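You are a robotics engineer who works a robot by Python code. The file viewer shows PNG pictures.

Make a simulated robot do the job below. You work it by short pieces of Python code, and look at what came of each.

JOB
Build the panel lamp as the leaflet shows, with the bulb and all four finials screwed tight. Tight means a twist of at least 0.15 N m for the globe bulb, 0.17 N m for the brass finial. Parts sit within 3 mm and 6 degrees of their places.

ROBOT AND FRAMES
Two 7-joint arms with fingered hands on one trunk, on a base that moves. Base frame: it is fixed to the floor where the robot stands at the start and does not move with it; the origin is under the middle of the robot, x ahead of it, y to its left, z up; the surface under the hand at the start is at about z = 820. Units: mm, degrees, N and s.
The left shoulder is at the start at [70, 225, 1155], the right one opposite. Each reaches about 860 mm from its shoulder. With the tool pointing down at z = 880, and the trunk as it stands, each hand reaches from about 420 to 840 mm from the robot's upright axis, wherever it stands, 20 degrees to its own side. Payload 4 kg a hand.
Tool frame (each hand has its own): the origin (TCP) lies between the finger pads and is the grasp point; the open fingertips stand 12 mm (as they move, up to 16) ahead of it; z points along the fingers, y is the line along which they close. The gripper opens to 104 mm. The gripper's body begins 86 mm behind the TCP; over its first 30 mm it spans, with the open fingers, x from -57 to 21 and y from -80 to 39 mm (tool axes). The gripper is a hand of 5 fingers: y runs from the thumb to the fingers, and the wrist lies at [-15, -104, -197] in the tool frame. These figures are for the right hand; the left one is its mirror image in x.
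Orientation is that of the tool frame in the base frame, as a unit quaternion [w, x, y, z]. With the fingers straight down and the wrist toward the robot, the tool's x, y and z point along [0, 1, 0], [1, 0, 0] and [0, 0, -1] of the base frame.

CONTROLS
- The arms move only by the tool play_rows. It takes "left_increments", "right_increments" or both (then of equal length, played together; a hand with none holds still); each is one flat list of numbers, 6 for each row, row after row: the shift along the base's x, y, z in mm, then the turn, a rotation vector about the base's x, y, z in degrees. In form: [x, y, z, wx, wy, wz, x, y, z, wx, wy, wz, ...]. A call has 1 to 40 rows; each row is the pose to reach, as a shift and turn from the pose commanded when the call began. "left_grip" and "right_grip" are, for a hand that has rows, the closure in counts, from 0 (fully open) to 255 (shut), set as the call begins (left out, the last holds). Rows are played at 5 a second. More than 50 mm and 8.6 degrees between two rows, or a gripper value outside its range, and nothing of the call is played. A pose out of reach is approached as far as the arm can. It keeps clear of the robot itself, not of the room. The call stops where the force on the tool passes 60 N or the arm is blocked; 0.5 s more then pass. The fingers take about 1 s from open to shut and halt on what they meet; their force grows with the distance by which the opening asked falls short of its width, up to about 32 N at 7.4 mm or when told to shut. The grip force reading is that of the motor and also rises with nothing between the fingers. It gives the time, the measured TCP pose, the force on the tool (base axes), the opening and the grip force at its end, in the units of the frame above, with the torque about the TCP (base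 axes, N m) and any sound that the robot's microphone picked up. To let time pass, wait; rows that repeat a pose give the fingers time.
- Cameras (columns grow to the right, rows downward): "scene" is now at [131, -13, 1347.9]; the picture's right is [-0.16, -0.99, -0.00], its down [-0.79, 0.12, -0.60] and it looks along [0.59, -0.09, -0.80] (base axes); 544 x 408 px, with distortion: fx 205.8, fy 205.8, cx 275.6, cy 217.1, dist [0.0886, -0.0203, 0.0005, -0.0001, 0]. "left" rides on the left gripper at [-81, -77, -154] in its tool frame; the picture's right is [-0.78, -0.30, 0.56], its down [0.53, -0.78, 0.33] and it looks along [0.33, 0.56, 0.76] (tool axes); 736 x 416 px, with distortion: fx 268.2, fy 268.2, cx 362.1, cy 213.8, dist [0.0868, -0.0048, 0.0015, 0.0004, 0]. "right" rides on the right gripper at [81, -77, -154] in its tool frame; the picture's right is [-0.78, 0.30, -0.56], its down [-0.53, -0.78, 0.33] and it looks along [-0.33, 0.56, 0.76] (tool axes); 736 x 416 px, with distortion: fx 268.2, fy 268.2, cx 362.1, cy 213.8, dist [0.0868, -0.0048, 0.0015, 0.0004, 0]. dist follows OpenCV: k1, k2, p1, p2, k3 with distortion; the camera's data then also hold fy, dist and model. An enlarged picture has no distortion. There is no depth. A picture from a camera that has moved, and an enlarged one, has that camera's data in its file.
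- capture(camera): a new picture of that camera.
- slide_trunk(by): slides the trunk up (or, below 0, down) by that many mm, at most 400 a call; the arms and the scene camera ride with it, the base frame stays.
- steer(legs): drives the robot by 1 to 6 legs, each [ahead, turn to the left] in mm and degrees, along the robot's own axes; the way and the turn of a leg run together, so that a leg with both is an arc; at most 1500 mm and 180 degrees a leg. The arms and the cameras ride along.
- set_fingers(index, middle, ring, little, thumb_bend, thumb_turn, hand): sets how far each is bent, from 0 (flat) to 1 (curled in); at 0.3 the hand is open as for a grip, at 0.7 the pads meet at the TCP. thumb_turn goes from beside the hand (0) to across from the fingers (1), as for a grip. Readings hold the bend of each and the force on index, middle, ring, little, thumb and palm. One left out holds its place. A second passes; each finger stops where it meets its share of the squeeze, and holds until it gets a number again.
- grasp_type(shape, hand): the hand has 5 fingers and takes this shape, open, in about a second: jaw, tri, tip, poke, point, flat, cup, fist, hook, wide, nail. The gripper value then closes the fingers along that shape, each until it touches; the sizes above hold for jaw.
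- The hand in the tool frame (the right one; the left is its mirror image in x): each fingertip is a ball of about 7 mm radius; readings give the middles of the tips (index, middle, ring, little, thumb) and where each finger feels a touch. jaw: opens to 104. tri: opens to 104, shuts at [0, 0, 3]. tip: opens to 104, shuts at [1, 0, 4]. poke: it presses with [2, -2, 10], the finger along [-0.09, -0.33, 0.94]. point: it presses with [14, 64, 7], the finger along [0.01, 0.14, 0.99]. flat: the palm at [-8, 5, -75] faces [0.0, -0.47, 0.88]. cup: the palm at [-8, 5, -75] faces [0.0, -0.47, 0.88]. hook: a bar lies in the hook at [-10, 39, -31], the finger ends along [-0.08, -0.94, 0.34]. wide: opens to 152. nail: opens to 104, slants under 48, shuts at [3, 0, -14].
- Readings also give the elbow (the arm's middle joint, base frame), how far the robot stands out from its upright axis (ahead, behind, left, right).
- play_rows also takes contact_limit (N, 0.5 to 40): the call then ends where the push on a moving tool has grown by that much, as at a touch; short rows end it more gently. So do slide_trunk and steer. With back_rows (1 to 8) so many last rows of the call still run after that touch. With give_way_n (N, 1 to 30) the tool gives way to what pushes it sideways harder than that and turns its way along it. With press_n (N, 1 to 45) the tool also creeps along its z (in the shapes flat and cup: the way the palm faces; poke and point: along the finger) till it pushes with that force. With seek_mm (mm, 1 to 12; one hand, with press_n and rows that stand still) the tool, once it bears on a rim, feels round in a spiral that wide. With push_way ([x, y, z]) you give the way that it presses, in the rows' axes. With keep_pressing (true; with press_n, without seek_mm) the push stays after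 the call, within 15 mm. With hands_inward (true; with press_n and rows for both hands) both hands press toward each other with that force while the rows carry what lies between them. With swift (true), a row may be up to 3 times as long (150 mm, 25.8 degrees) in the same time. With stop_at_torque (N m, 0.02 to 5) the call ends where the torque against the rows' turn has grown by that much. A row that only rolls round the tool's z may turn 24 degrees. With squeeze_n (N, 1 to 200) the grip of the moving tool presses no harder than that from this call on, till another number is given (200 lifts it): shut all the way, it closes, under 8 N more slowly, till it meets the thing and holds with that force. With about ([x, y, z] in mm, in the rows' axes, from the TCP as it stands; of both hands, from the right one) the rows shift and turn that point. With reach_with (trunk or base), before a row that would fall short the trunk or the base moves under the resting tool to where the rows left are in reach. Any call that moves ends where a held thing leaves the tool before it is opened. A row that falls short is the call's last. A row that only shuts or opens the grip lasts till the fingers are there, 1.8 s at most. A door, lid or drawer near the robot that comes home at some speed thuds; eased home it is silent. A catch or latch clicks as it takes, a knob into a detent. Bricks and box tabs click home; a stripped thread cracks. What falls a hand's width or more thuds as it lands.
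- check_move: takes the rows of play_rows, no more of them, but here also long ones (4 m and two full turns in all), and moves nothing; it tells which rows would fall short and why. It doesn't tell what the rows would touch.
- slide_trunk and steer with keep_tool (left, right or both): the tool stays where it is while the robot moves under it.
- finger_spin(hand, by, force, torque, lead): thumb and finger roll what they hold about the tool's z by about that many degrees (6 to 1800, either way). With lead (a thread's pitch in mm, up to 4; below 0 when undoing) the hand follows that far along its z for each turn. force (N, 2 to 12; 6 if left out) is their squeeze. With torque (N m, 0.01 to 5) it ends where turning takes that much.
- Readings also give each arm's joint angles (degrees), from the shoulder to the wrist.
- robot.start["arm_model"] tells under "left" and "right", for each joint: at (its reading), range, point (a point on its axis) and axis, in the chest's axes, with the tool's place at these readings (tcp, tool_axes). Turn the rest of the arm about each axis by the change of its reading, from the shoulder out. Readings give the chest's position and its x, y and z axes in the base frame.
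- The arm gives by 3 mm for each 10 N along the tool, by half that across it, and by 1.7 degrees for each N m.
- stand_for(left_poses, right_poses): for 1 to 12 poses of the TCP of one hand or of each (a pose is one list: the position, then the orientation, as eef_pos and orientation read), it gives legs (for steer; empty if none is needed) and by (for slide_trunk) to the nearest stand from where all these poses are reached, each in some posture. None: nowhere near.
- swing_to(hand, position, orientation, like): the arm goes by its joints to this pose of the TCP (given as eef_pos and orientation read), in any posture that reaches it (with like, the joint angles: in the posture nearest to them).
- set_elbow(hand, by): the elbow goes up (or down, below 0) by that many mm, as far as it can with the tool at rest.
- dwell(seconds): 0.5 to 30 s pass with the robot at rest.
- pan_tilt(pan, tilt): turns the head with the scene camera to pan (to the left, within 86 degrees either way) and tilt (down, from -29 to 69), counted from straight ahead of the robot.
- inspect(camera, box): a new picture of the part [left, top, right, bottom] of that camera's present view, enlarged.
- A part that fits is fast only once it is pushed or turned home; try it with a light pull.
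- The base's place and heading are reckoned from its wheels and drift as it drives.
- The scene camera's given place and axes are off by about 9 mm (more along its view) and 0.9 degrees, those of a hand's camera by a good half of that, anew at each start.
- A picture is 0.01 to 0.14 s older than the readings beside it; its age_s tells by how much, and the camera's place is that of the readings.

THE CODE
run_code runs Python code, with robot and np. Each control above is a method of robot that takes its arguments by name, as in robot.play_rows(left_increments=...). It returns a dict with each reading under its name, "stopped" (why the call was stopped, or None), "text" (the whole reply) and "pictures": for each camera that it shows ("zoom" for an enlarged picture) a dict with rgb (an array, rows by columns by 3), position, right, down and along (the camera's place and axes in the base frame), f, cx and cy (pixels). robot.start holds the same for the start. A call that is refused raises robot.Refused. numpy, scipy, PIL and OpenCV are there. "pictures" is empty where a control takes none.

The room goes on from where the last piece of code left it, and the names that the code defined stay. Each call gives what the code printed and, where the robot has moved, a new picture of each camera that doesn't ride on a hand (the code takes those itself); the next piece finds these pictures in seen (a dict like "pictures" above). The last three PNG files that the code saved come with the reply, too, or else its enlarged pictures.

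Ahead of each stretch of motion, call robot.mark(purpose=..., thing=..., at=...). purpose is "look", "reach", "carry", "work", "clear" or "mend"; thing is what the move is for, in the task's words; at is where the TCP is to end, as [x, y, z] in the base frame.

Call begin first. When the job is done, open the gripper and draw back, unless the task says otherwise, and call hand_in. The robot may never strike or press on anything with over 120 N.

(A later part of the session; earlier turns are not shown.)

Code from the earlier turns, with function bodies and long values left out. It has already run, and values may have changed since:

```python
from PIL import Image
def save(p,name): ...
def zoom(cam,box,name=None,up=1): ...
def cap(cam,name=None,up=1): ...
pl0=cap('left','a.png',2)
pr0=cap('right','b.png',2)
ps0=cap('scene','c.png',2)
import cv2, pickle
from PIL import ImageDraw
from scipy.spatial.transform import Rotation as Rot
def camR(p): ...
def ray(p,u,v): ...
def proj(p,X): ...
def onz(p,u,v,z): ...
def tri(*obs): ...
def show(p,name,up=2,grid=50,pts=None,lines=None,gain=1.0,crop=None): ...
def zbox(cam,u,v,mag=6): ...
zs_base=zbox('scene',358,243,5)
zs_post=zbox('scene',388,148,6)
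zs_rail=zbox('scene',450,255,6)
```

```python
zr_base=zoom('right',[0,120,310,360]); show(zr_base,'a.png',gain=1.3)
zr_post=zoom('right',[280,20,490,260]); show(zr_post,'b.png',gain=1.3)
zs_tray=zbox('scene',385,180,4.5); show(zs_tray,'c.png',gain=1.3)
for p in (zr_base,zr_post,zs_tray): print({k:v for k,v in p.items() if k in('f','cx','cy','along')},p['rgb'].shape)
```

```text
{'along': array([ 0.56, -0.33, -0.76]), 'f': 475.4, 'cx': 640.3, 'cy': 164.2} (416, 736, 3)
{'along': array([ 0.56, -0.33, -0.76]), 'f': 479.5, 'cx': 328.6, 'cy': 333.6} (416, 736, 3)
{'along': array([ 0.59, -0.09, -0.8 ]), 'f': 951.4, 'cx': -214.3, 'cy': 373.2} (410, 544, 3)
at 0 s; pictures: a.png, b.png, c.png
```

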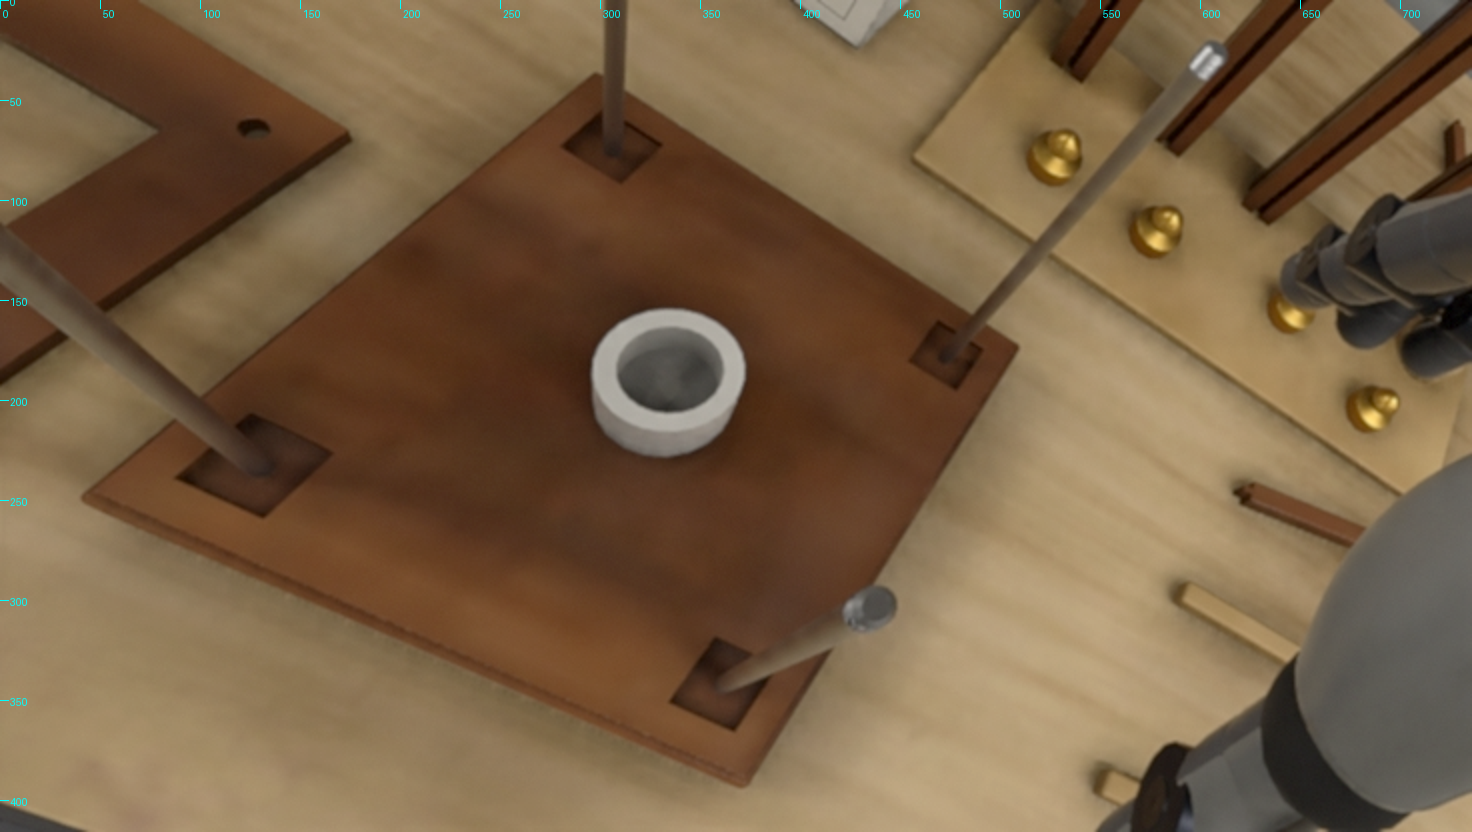

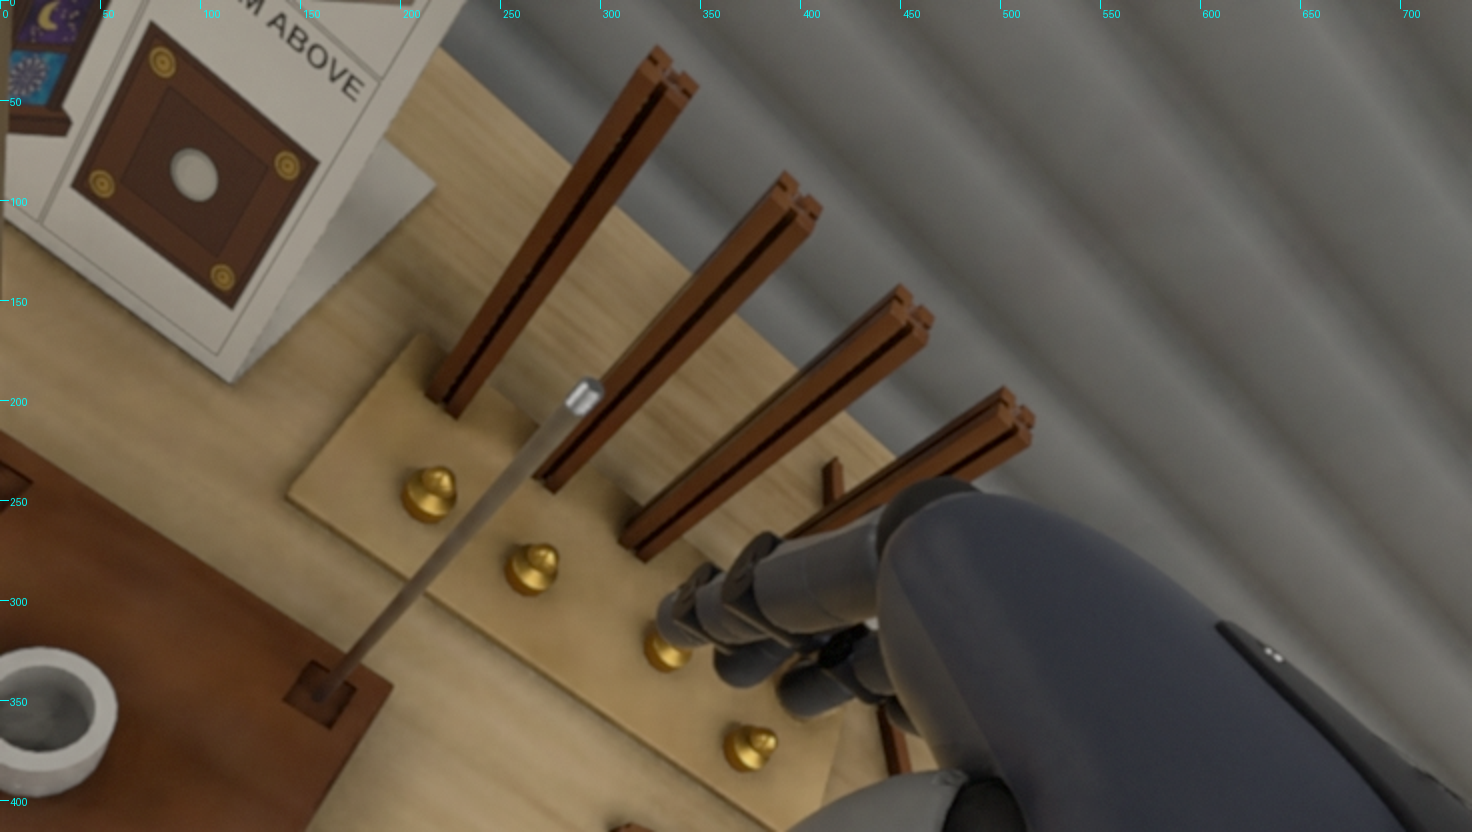

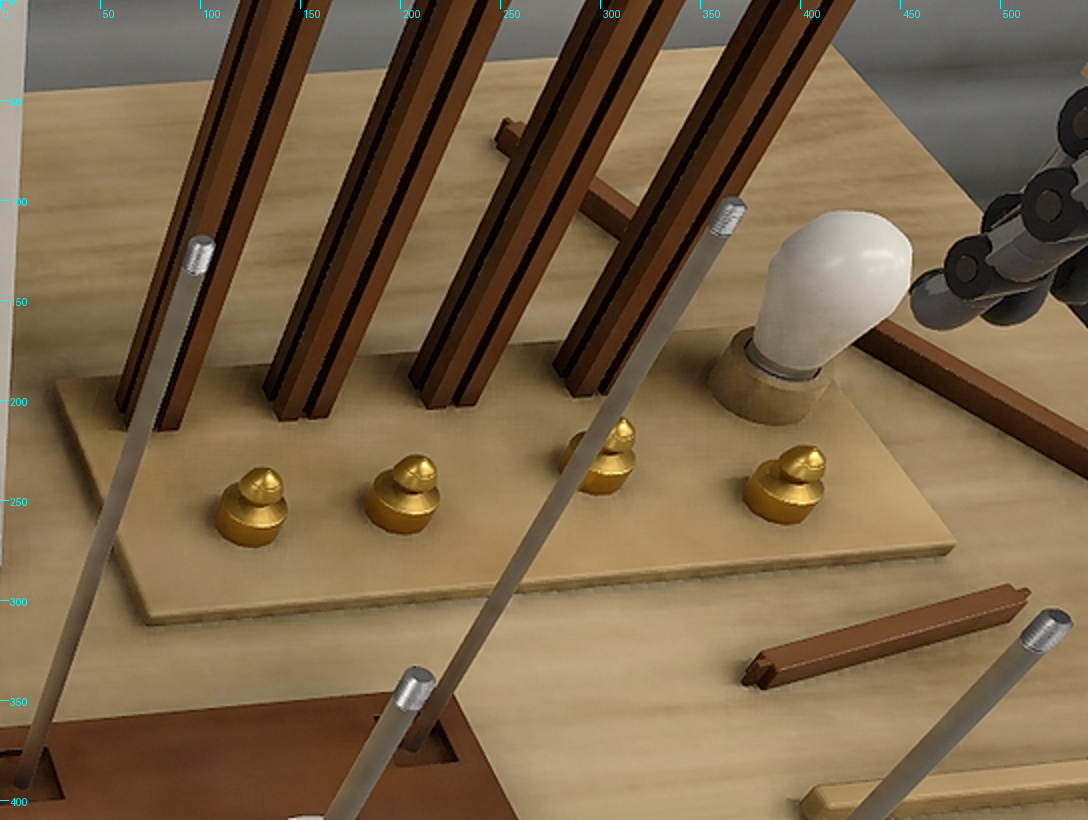

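```python
def D(p,x,y,up=2): return (p,(x+.5)/up-.5,(y+.5)/up-.5)
OBS={
'FL++':[D(zs_base,188,157),],
'FL+-':[D(zs_base,256,153),D(zr_base,662,144)],
'FL--':[D(zs_base,274,208),D(zr_base,622,183)],
'FL-+':[D(zs_base,204,214),D(zr_base,563,146)],
'FR++':[D(zs_base,612,119),D(zr_base,941,321)],
'FR--':[D(zs_base,704,167),D(zr_base,956,390)],
'FR-+':[D(zs_base,637,172),D(zr_base,909,361)],
'NL++':[D(zs_base,313,559),D(zr_base,252,413)],
'NL--':[D(zs_base,415,626),D(zr_base,264,517)],
'NL-+':[D(zs_base,336,635),D(zr_base,177,478)],
'NR++':[D(zs_base,794,506),D(zr_base,715,637)],
'NR--':[D(zs_base,907,572),D(zr_base,735,730)],
'NR-+':[D(zs_base,830,580),D(zr_base,670,701)],
'sock':[D(zs_base,560,287),D(zr_base,669,369)],
'rodFR':[D(zs_tray,733,205),D(zr_base,1213,52)],
'rodNR':[D(zs_tray,1054,620),D(zr_base,877,605)],
'p1':[D(zs_post,190,158),D(zr_post,668,76)],
'p2':[D(zs_post,437,144),D(zr_post,797,200)],
'p3':[D(zs_post,682,129),D(zr_post,910,313)],
'p4':[D(zs_post,923,115),D(zr_post,1013,412)],
'f1':[D(zs_tray,264,473),D(zr_post,442,472)],
'f2':[D(zs_tray,419,461),D(zr_post,546,551)],
'f4':[D(zs_tray,808,452),D(zr_post,768,735)],
'trayNL':[D(zs_tray,148,615),D(zr_post,287,494)],
'p1b-+':[D(zs_tray,130,432),D(zr_post,425,397)],
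'p1b--':[D(zs_tray,180,429),D(zr_post,457,419)],
}
for k,o in OBS.items():
    if len(o)>1: print(k,*tri(*o))
```

```text
FL+- [ 468.05 -222.34  856.58] [3.3, 3.3]
FL-- [ 448.36 -221.79  856.07] [3.4, 3.4]
FL-+ [ 449.84 -201.5   855.08] [3.6, 3.6]
FR++ [ 465.3  -332.61  855.04] [3.0, 3.0]
FR-- [ 442.53 -350.4   857.9 ] [2.8, 2.8]
FR-+ [ 443.67 -330.42  857.58] [3.2, 3.2]
NL++ [ 339.79 -197.84  856.74] [3.4, 3.4]
NL-- [ 318.49 -217.27  857.02] [2.9, 2.9]
NL-+ [ 319.35 -197.11  856.21] [3.1, 3.1]
NR++ [ 334.46 -326.1   859.08] [2.9, 2.9]
NR-- [ 313.17 -345.69  859.34] [2.1, 2.1]
NR-+ [ 314.06 -325.62  858.81] [2.3, 2.3]
sock [ 390.08 -273.5   891.07] [2.9, 2.9]
rodFR [ 451.28 -339.   1065.71] [3.3, 3.3]
rodNR [ 322.15 -333.37 1069.24] [1.9, 1.9]
p1 [ 634.74 -318.88 1029.48] [3.2, 3.2]
p2 [ 634.03 -379.09 1028.87] [2.4, 2.4]
p3 [ 632.21 -439.16 1028.41] [2.3, 2.3]
p4 [ 628.98 -497.84 1029.28] [1.7, 1.7]
f1 [ 574.07 -335.44  858.26] [3.2, 3.2]
f2 [ 571.54 -393.4   858.03] [3.1, 3.1]
f4 [ 558.13 -539.1   854.96] [2.1, 2.1]
trayNL [ 538.91 -287.63  828.56] [3.7, 3.7]
p1b-+ [ 630.15 -311.58  828.63] [3.5, 3.5]
p1b-- [ 627.22 -329.82  831.5 ] [2.6, 2.6]
at 0 s; pictures: none, as the robot has not moved
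```

```python
def q2R(q): return Rot.from_quat([q[1],q[2],q[3],q[0]]).as_matrix()
def R2q(R):
    q=Rot.from_matrix(R).as_quat(); return [q[3],q[0],q[1],q[2]]
def state():
    return robot.capture(camera='scene')
S0=robot.start
def tips(S,h):
    return np.array(S[h+'_eef_pos'])+np.array(S[h+'_fingertips'])@q2R(S[h+'_orientation']).T
TL,TR=tips(S0,'left'),tips(S0,'right'); print(TL,TR)
print(proj(ps0,TL),proj(ps0,TR))
zs_lh=zoom('scene',[170,0,350,135]); show(zs_lh,'a.png',pts=TL,gain=1.8)
zs_rh=zoom('scene',[420,115,544,225]); show(zs_rh,'b.png',pts=TR,gain=1.8)
zr_h=zoom('right',[270,160,470,400]); show(zr_h,'c.png',pts=TR,gain=1.8)
r=state(); print(r.keys()); print(r['text'])
```

```text
[[ 613.32  -38.34 1142.3 ]
 [ 614.37  -20.83 1141.9 ]
 [ 616.22   -3.93 1145.1 ]
 [ 612.98   10.96 1165.1 ]
 [ 496.1   -32.77 1143.1 ]] [[ 429.   -389.4  1048.27]
 [ 430.11 -407.31 1047.4 ]
 [ 430.1  -423.   1051.32]
 [ 428.07 -438.47 1069.54]
 [ 312.   -395.3  1048.72]]
[[252.35  95.68]
 [244.14  96.17]
 [235.87  94.57]
 [226.86  84.69]
 [255.29 125.44]] [[430.49 168.72]
 [438.25 167.68]
 [446.85 165.27]
 [461.34 157.64]
 [475.08 211.22]]
dict_keys(['stopped', 'text', 'taken', 'pictures'])
taken
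at 0 s; pictures: a.png, b.png, c.png
```

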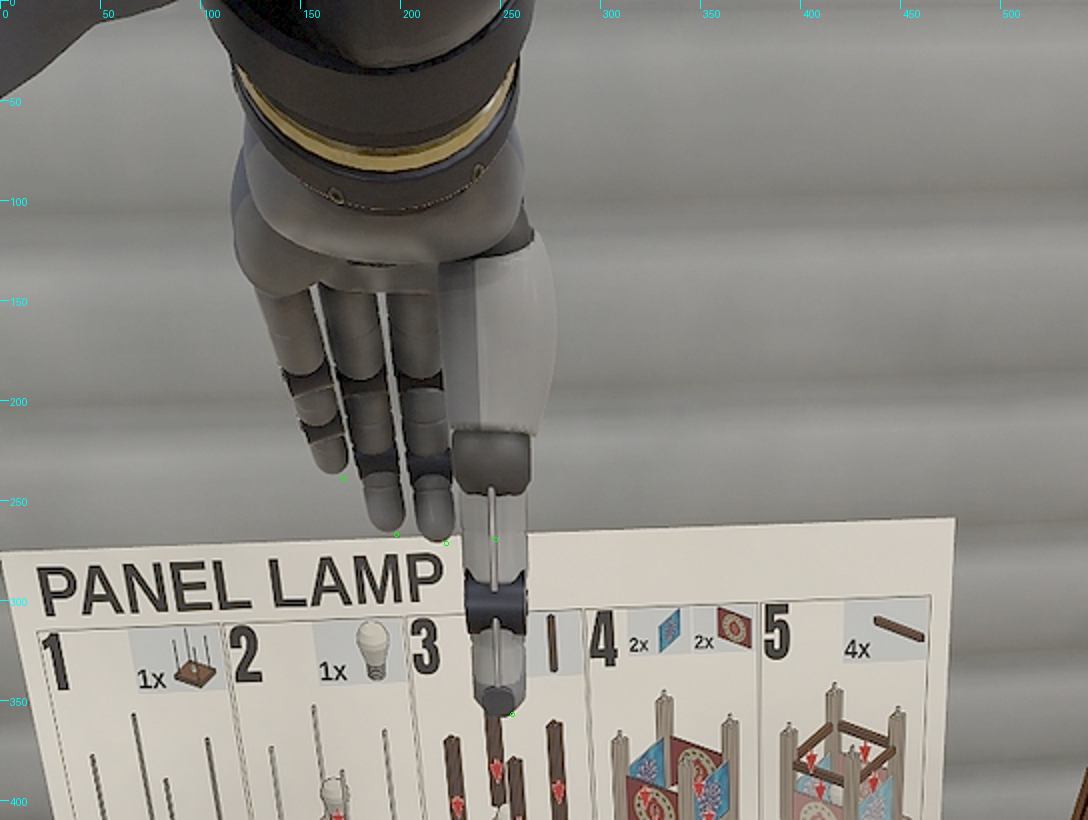

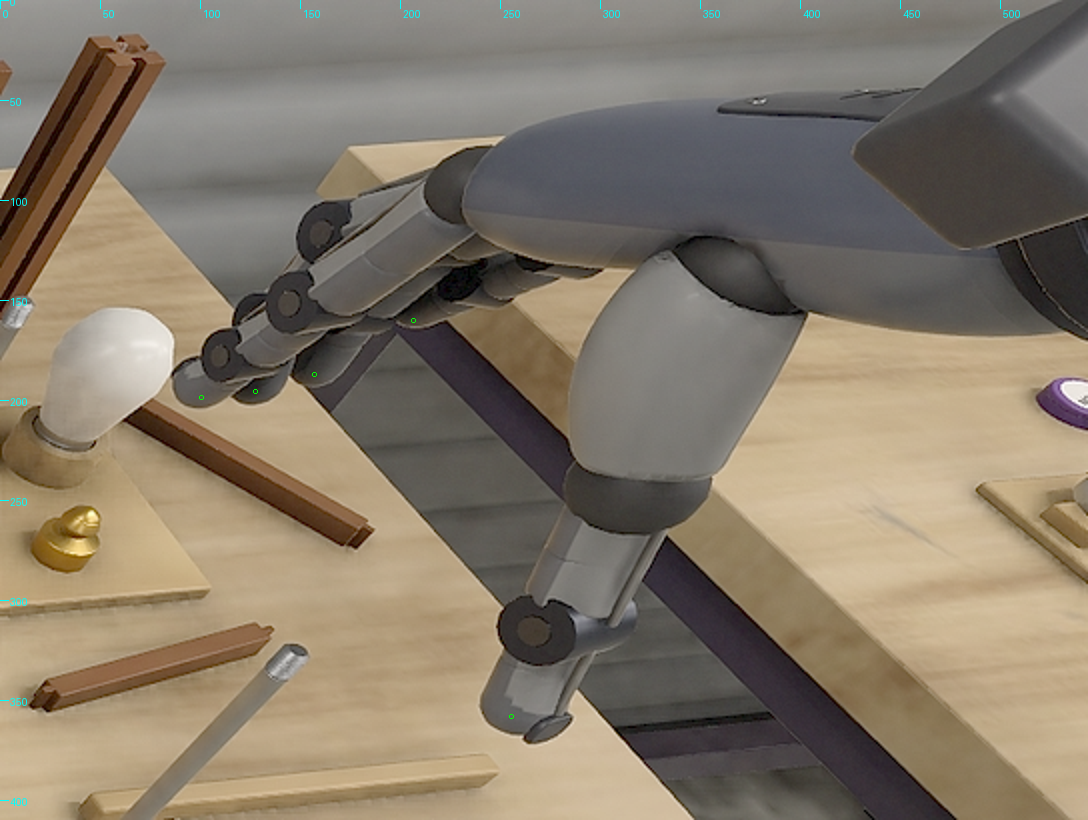

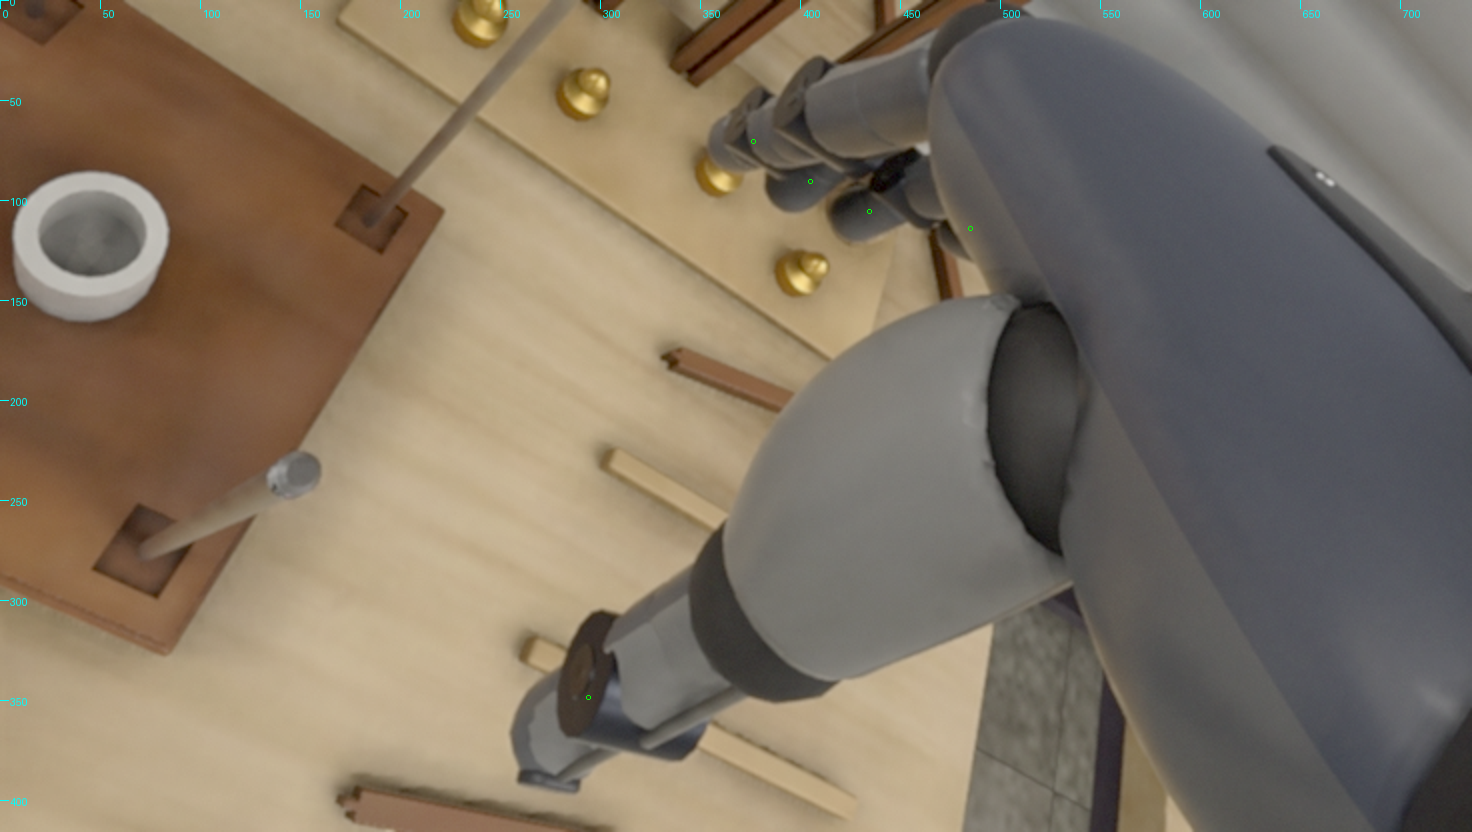

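```python
def montage(items,name,size=240,up=2,cols=4,gain=1.6):
    # items: (pic,u,v,label); crop size/up px round u,v ; draws ticks each 10 px of picture
    n=len(items); rows=(n+cols-1)//cols; S=size
    M=Image.new('RGB',(cols*(S+4),rows*(S+4)),(255,255,255)); out=[]
    for i,(p,u,v,lab) in enumerate(items):
        a=np.clip((np.asarray(p['rgb'])/255.)**(1/gain)*255,0,255).astype('uint8')
        A=np.array([[1/up,0,u-(S/2)/up],[0,1/up,v-(S/2)/up]])
        c=cv2.warpAffine(a,A,(S,S),flags=cv2.INTER_CUBIC|cv2.WARP_INVERSE_MAP)
        im=Image.fromarray(c); d=ImageDraw.Draw(im); d.text((3,3),lab,fill=(255,255,0))
        h=S/2
        for s in(-1,1):
            d.line([h+s*3,h,h+s*9,h],fill=(0,255,0)); d.line([h,h+s*3,h,h+s*9],fill=(0,255,0))
        ox,oy=(i%cols)*(S+4),(i//cols)*(S+4); M.paste(im,(ox,oy)); out.append((p,u,v,ox+h,oy+h,up))
    M.save(name); return out
def MP(m,i,x,y):
    p,u,v,ox,oy,up=m[i]; return (p,u+(x-ox)/up,v+(y-oy)/up)
z1=zbox('scene',240,105,6); show(z1,'a.png',gain=1.8)
z2=zbox('scene',455,185,6); show(z2,'b.png',gain=1.8)
z3=zbox('right',385,205,6); show(z3,'c.png',gain=2.0)
```

```text
at 0 s; pictures: a.png, b.png, c.png
```

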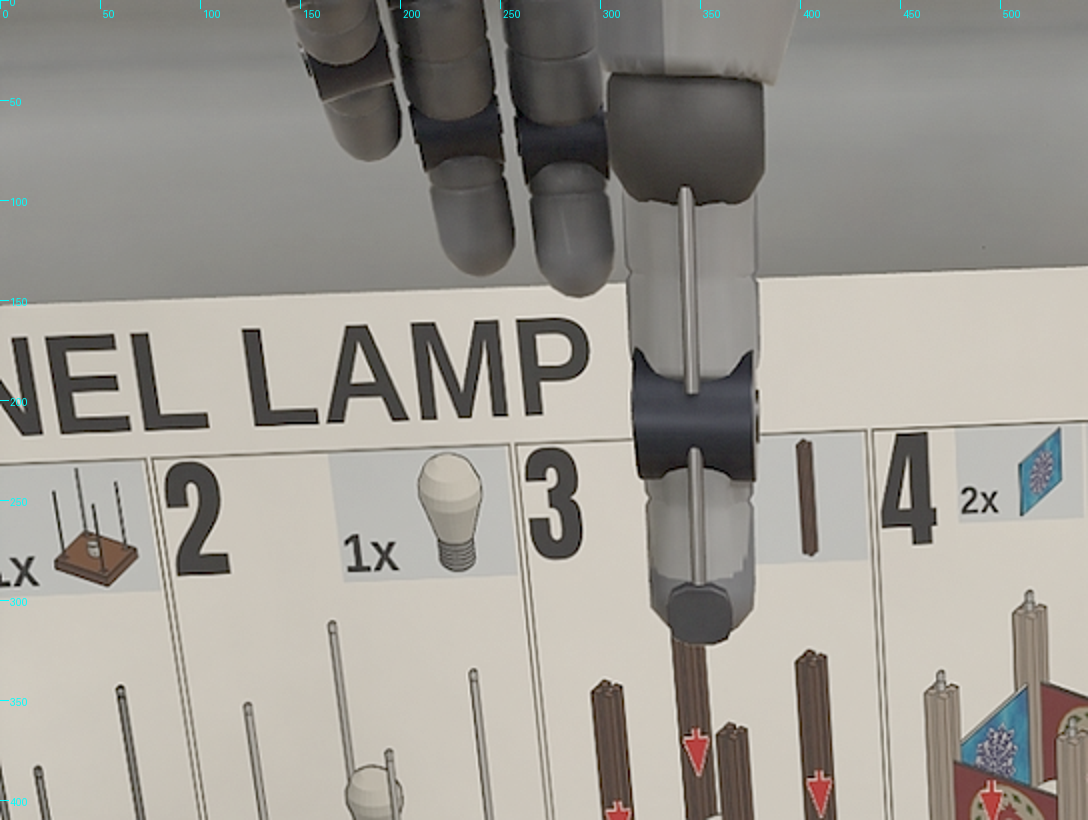

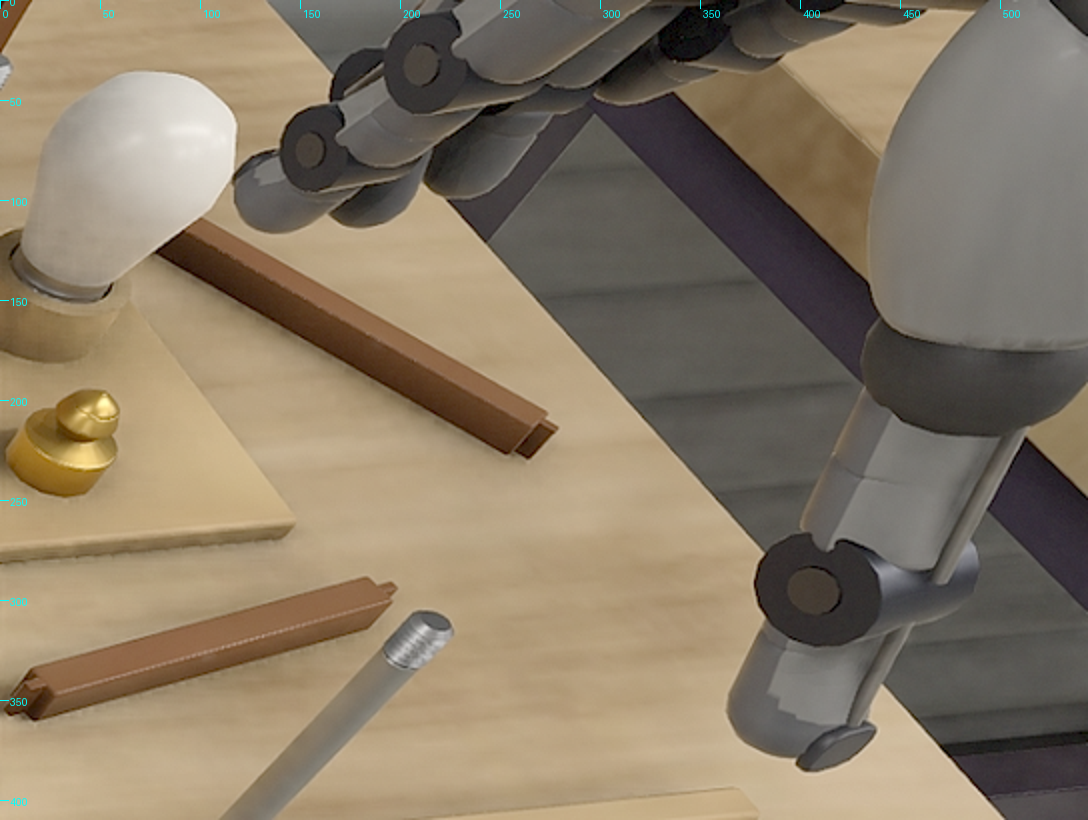

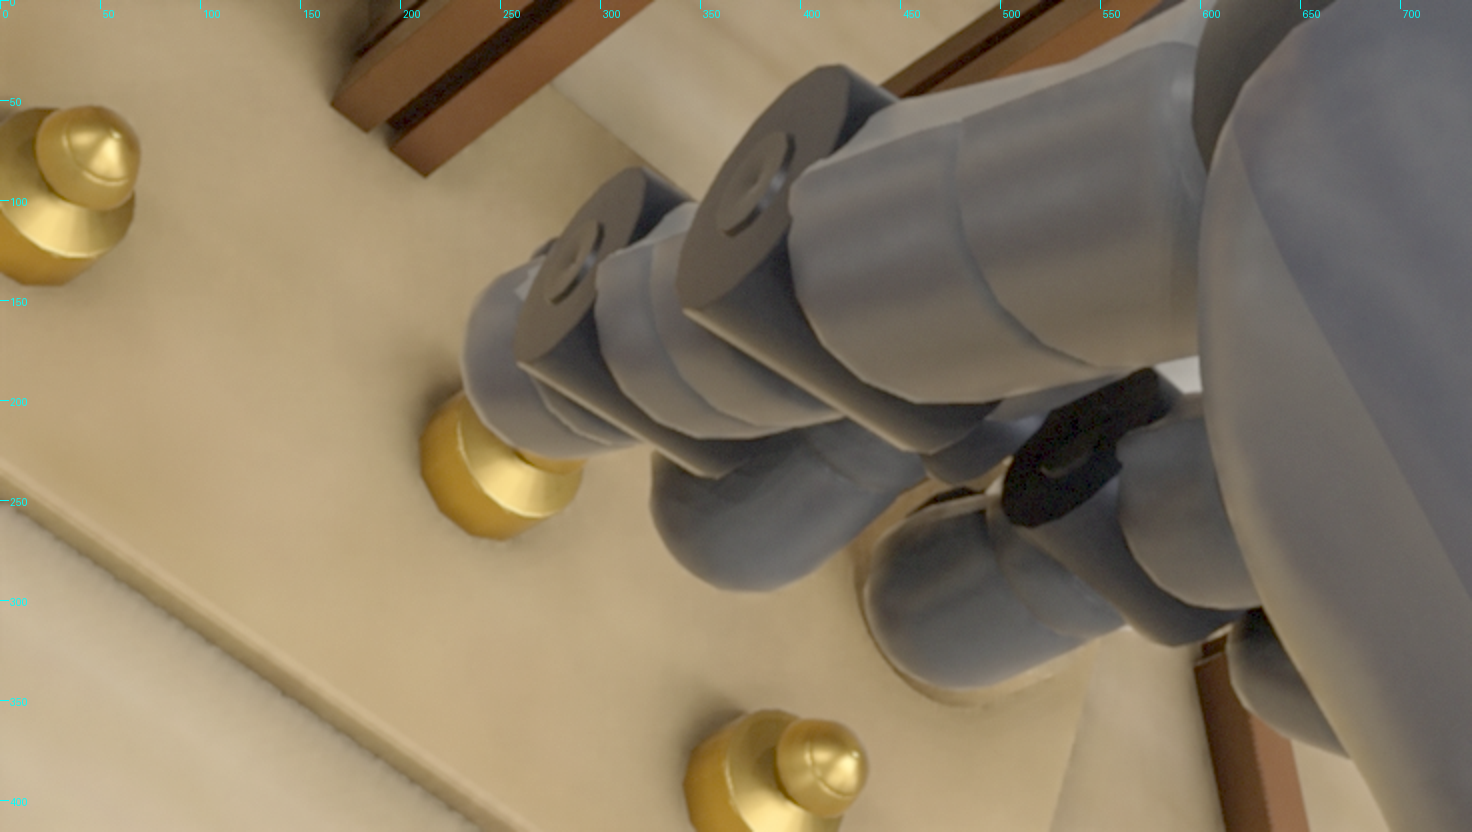

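```python
z4=zoom('left',[480,255,736,416]); show(z4,'a.png',gain=1.5)
z5=zoom('left',[260,150,460,400]); show(z5,'b.png',gain=1.8)
zs_frame=zbox('scene',283,265,5); show(zs_frame,'c.png',gain=1.3)
```

```text
at 0 s; pictures: a.png, b.png, c.png
```

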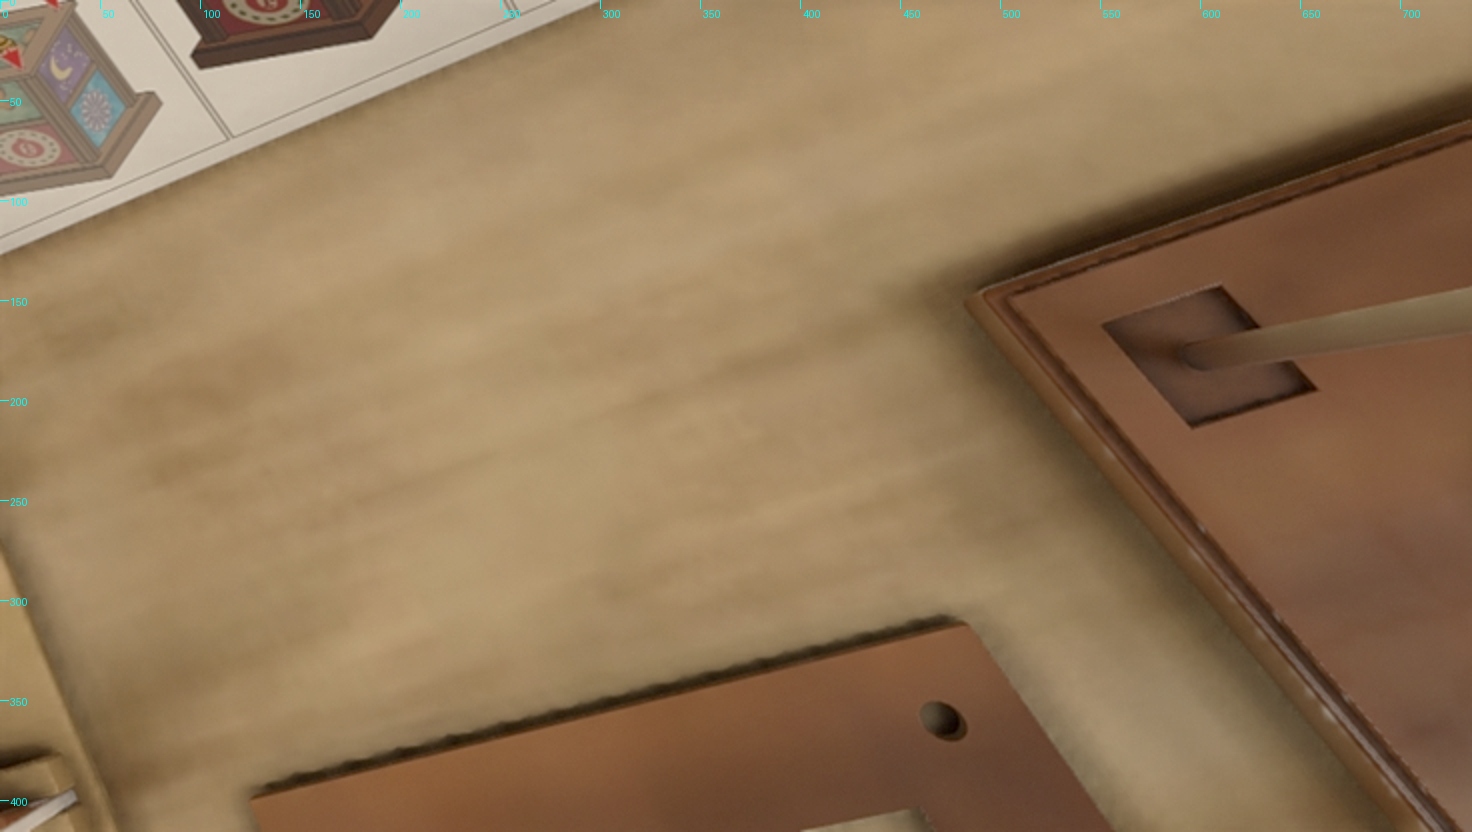

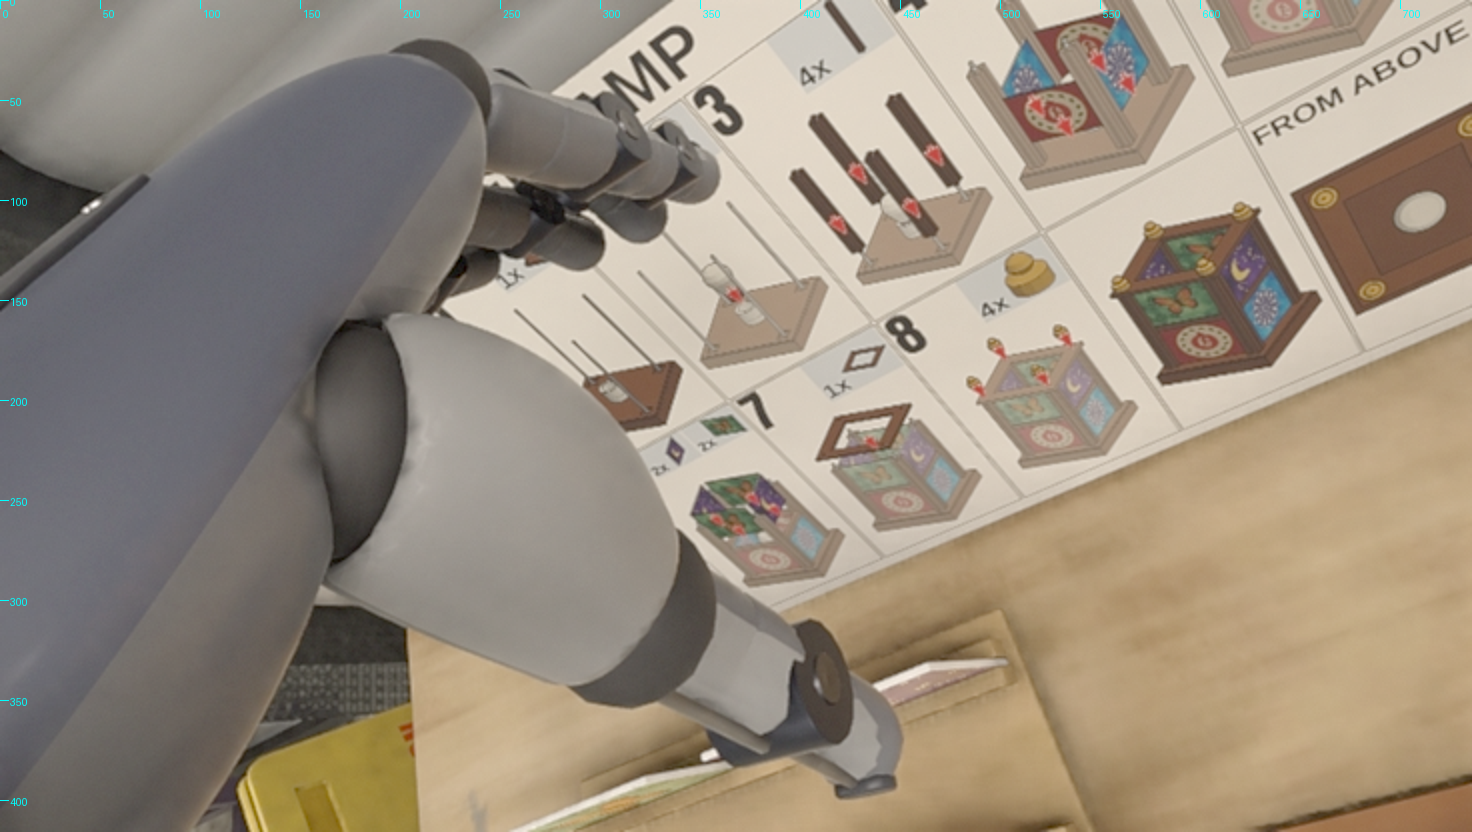

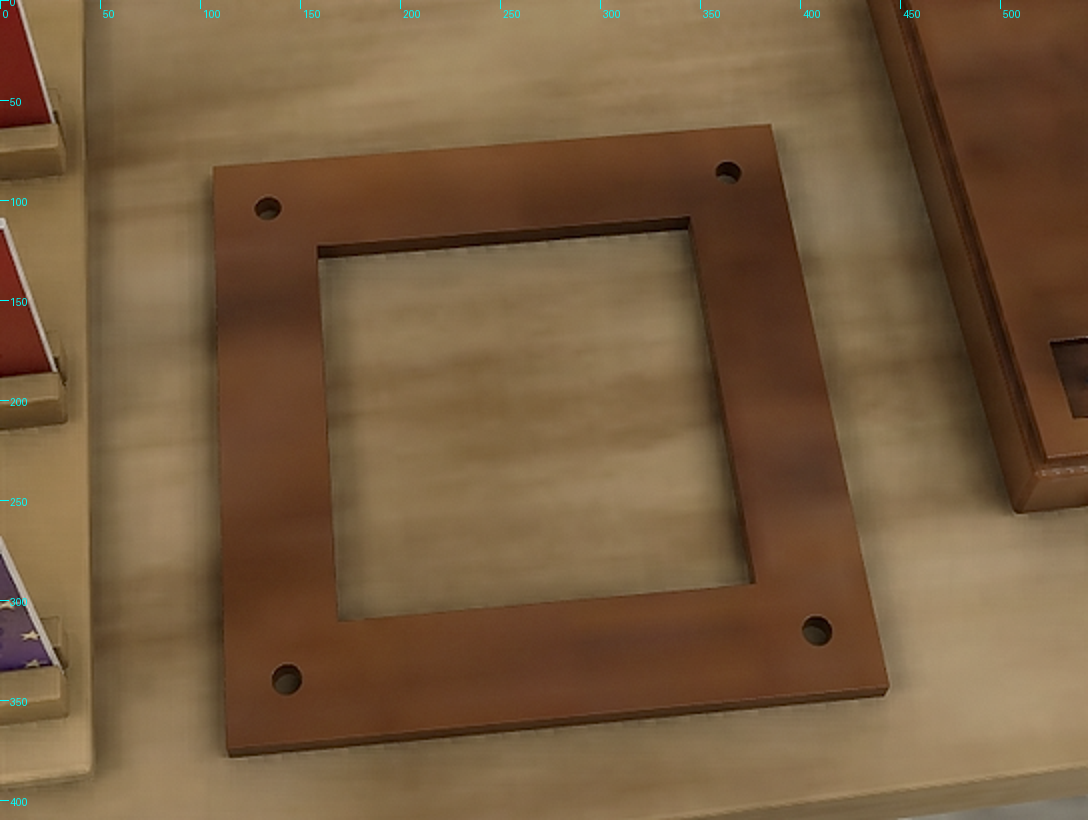

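```python
zs_r1=zoom('scene',[110,190,245,285]); show(zs_r1,'a.png',gain=1.3)
zs_r2=zoom('scene',[78,235,245,320]); show(zs_r2,'b.png',gain=1.3)
z6=zoom('left',[560,0,736,240]); show(z6,'c.png',gain=1.5)
```

```text
at 0 s; pictures: a.png, b.png, c.png
```

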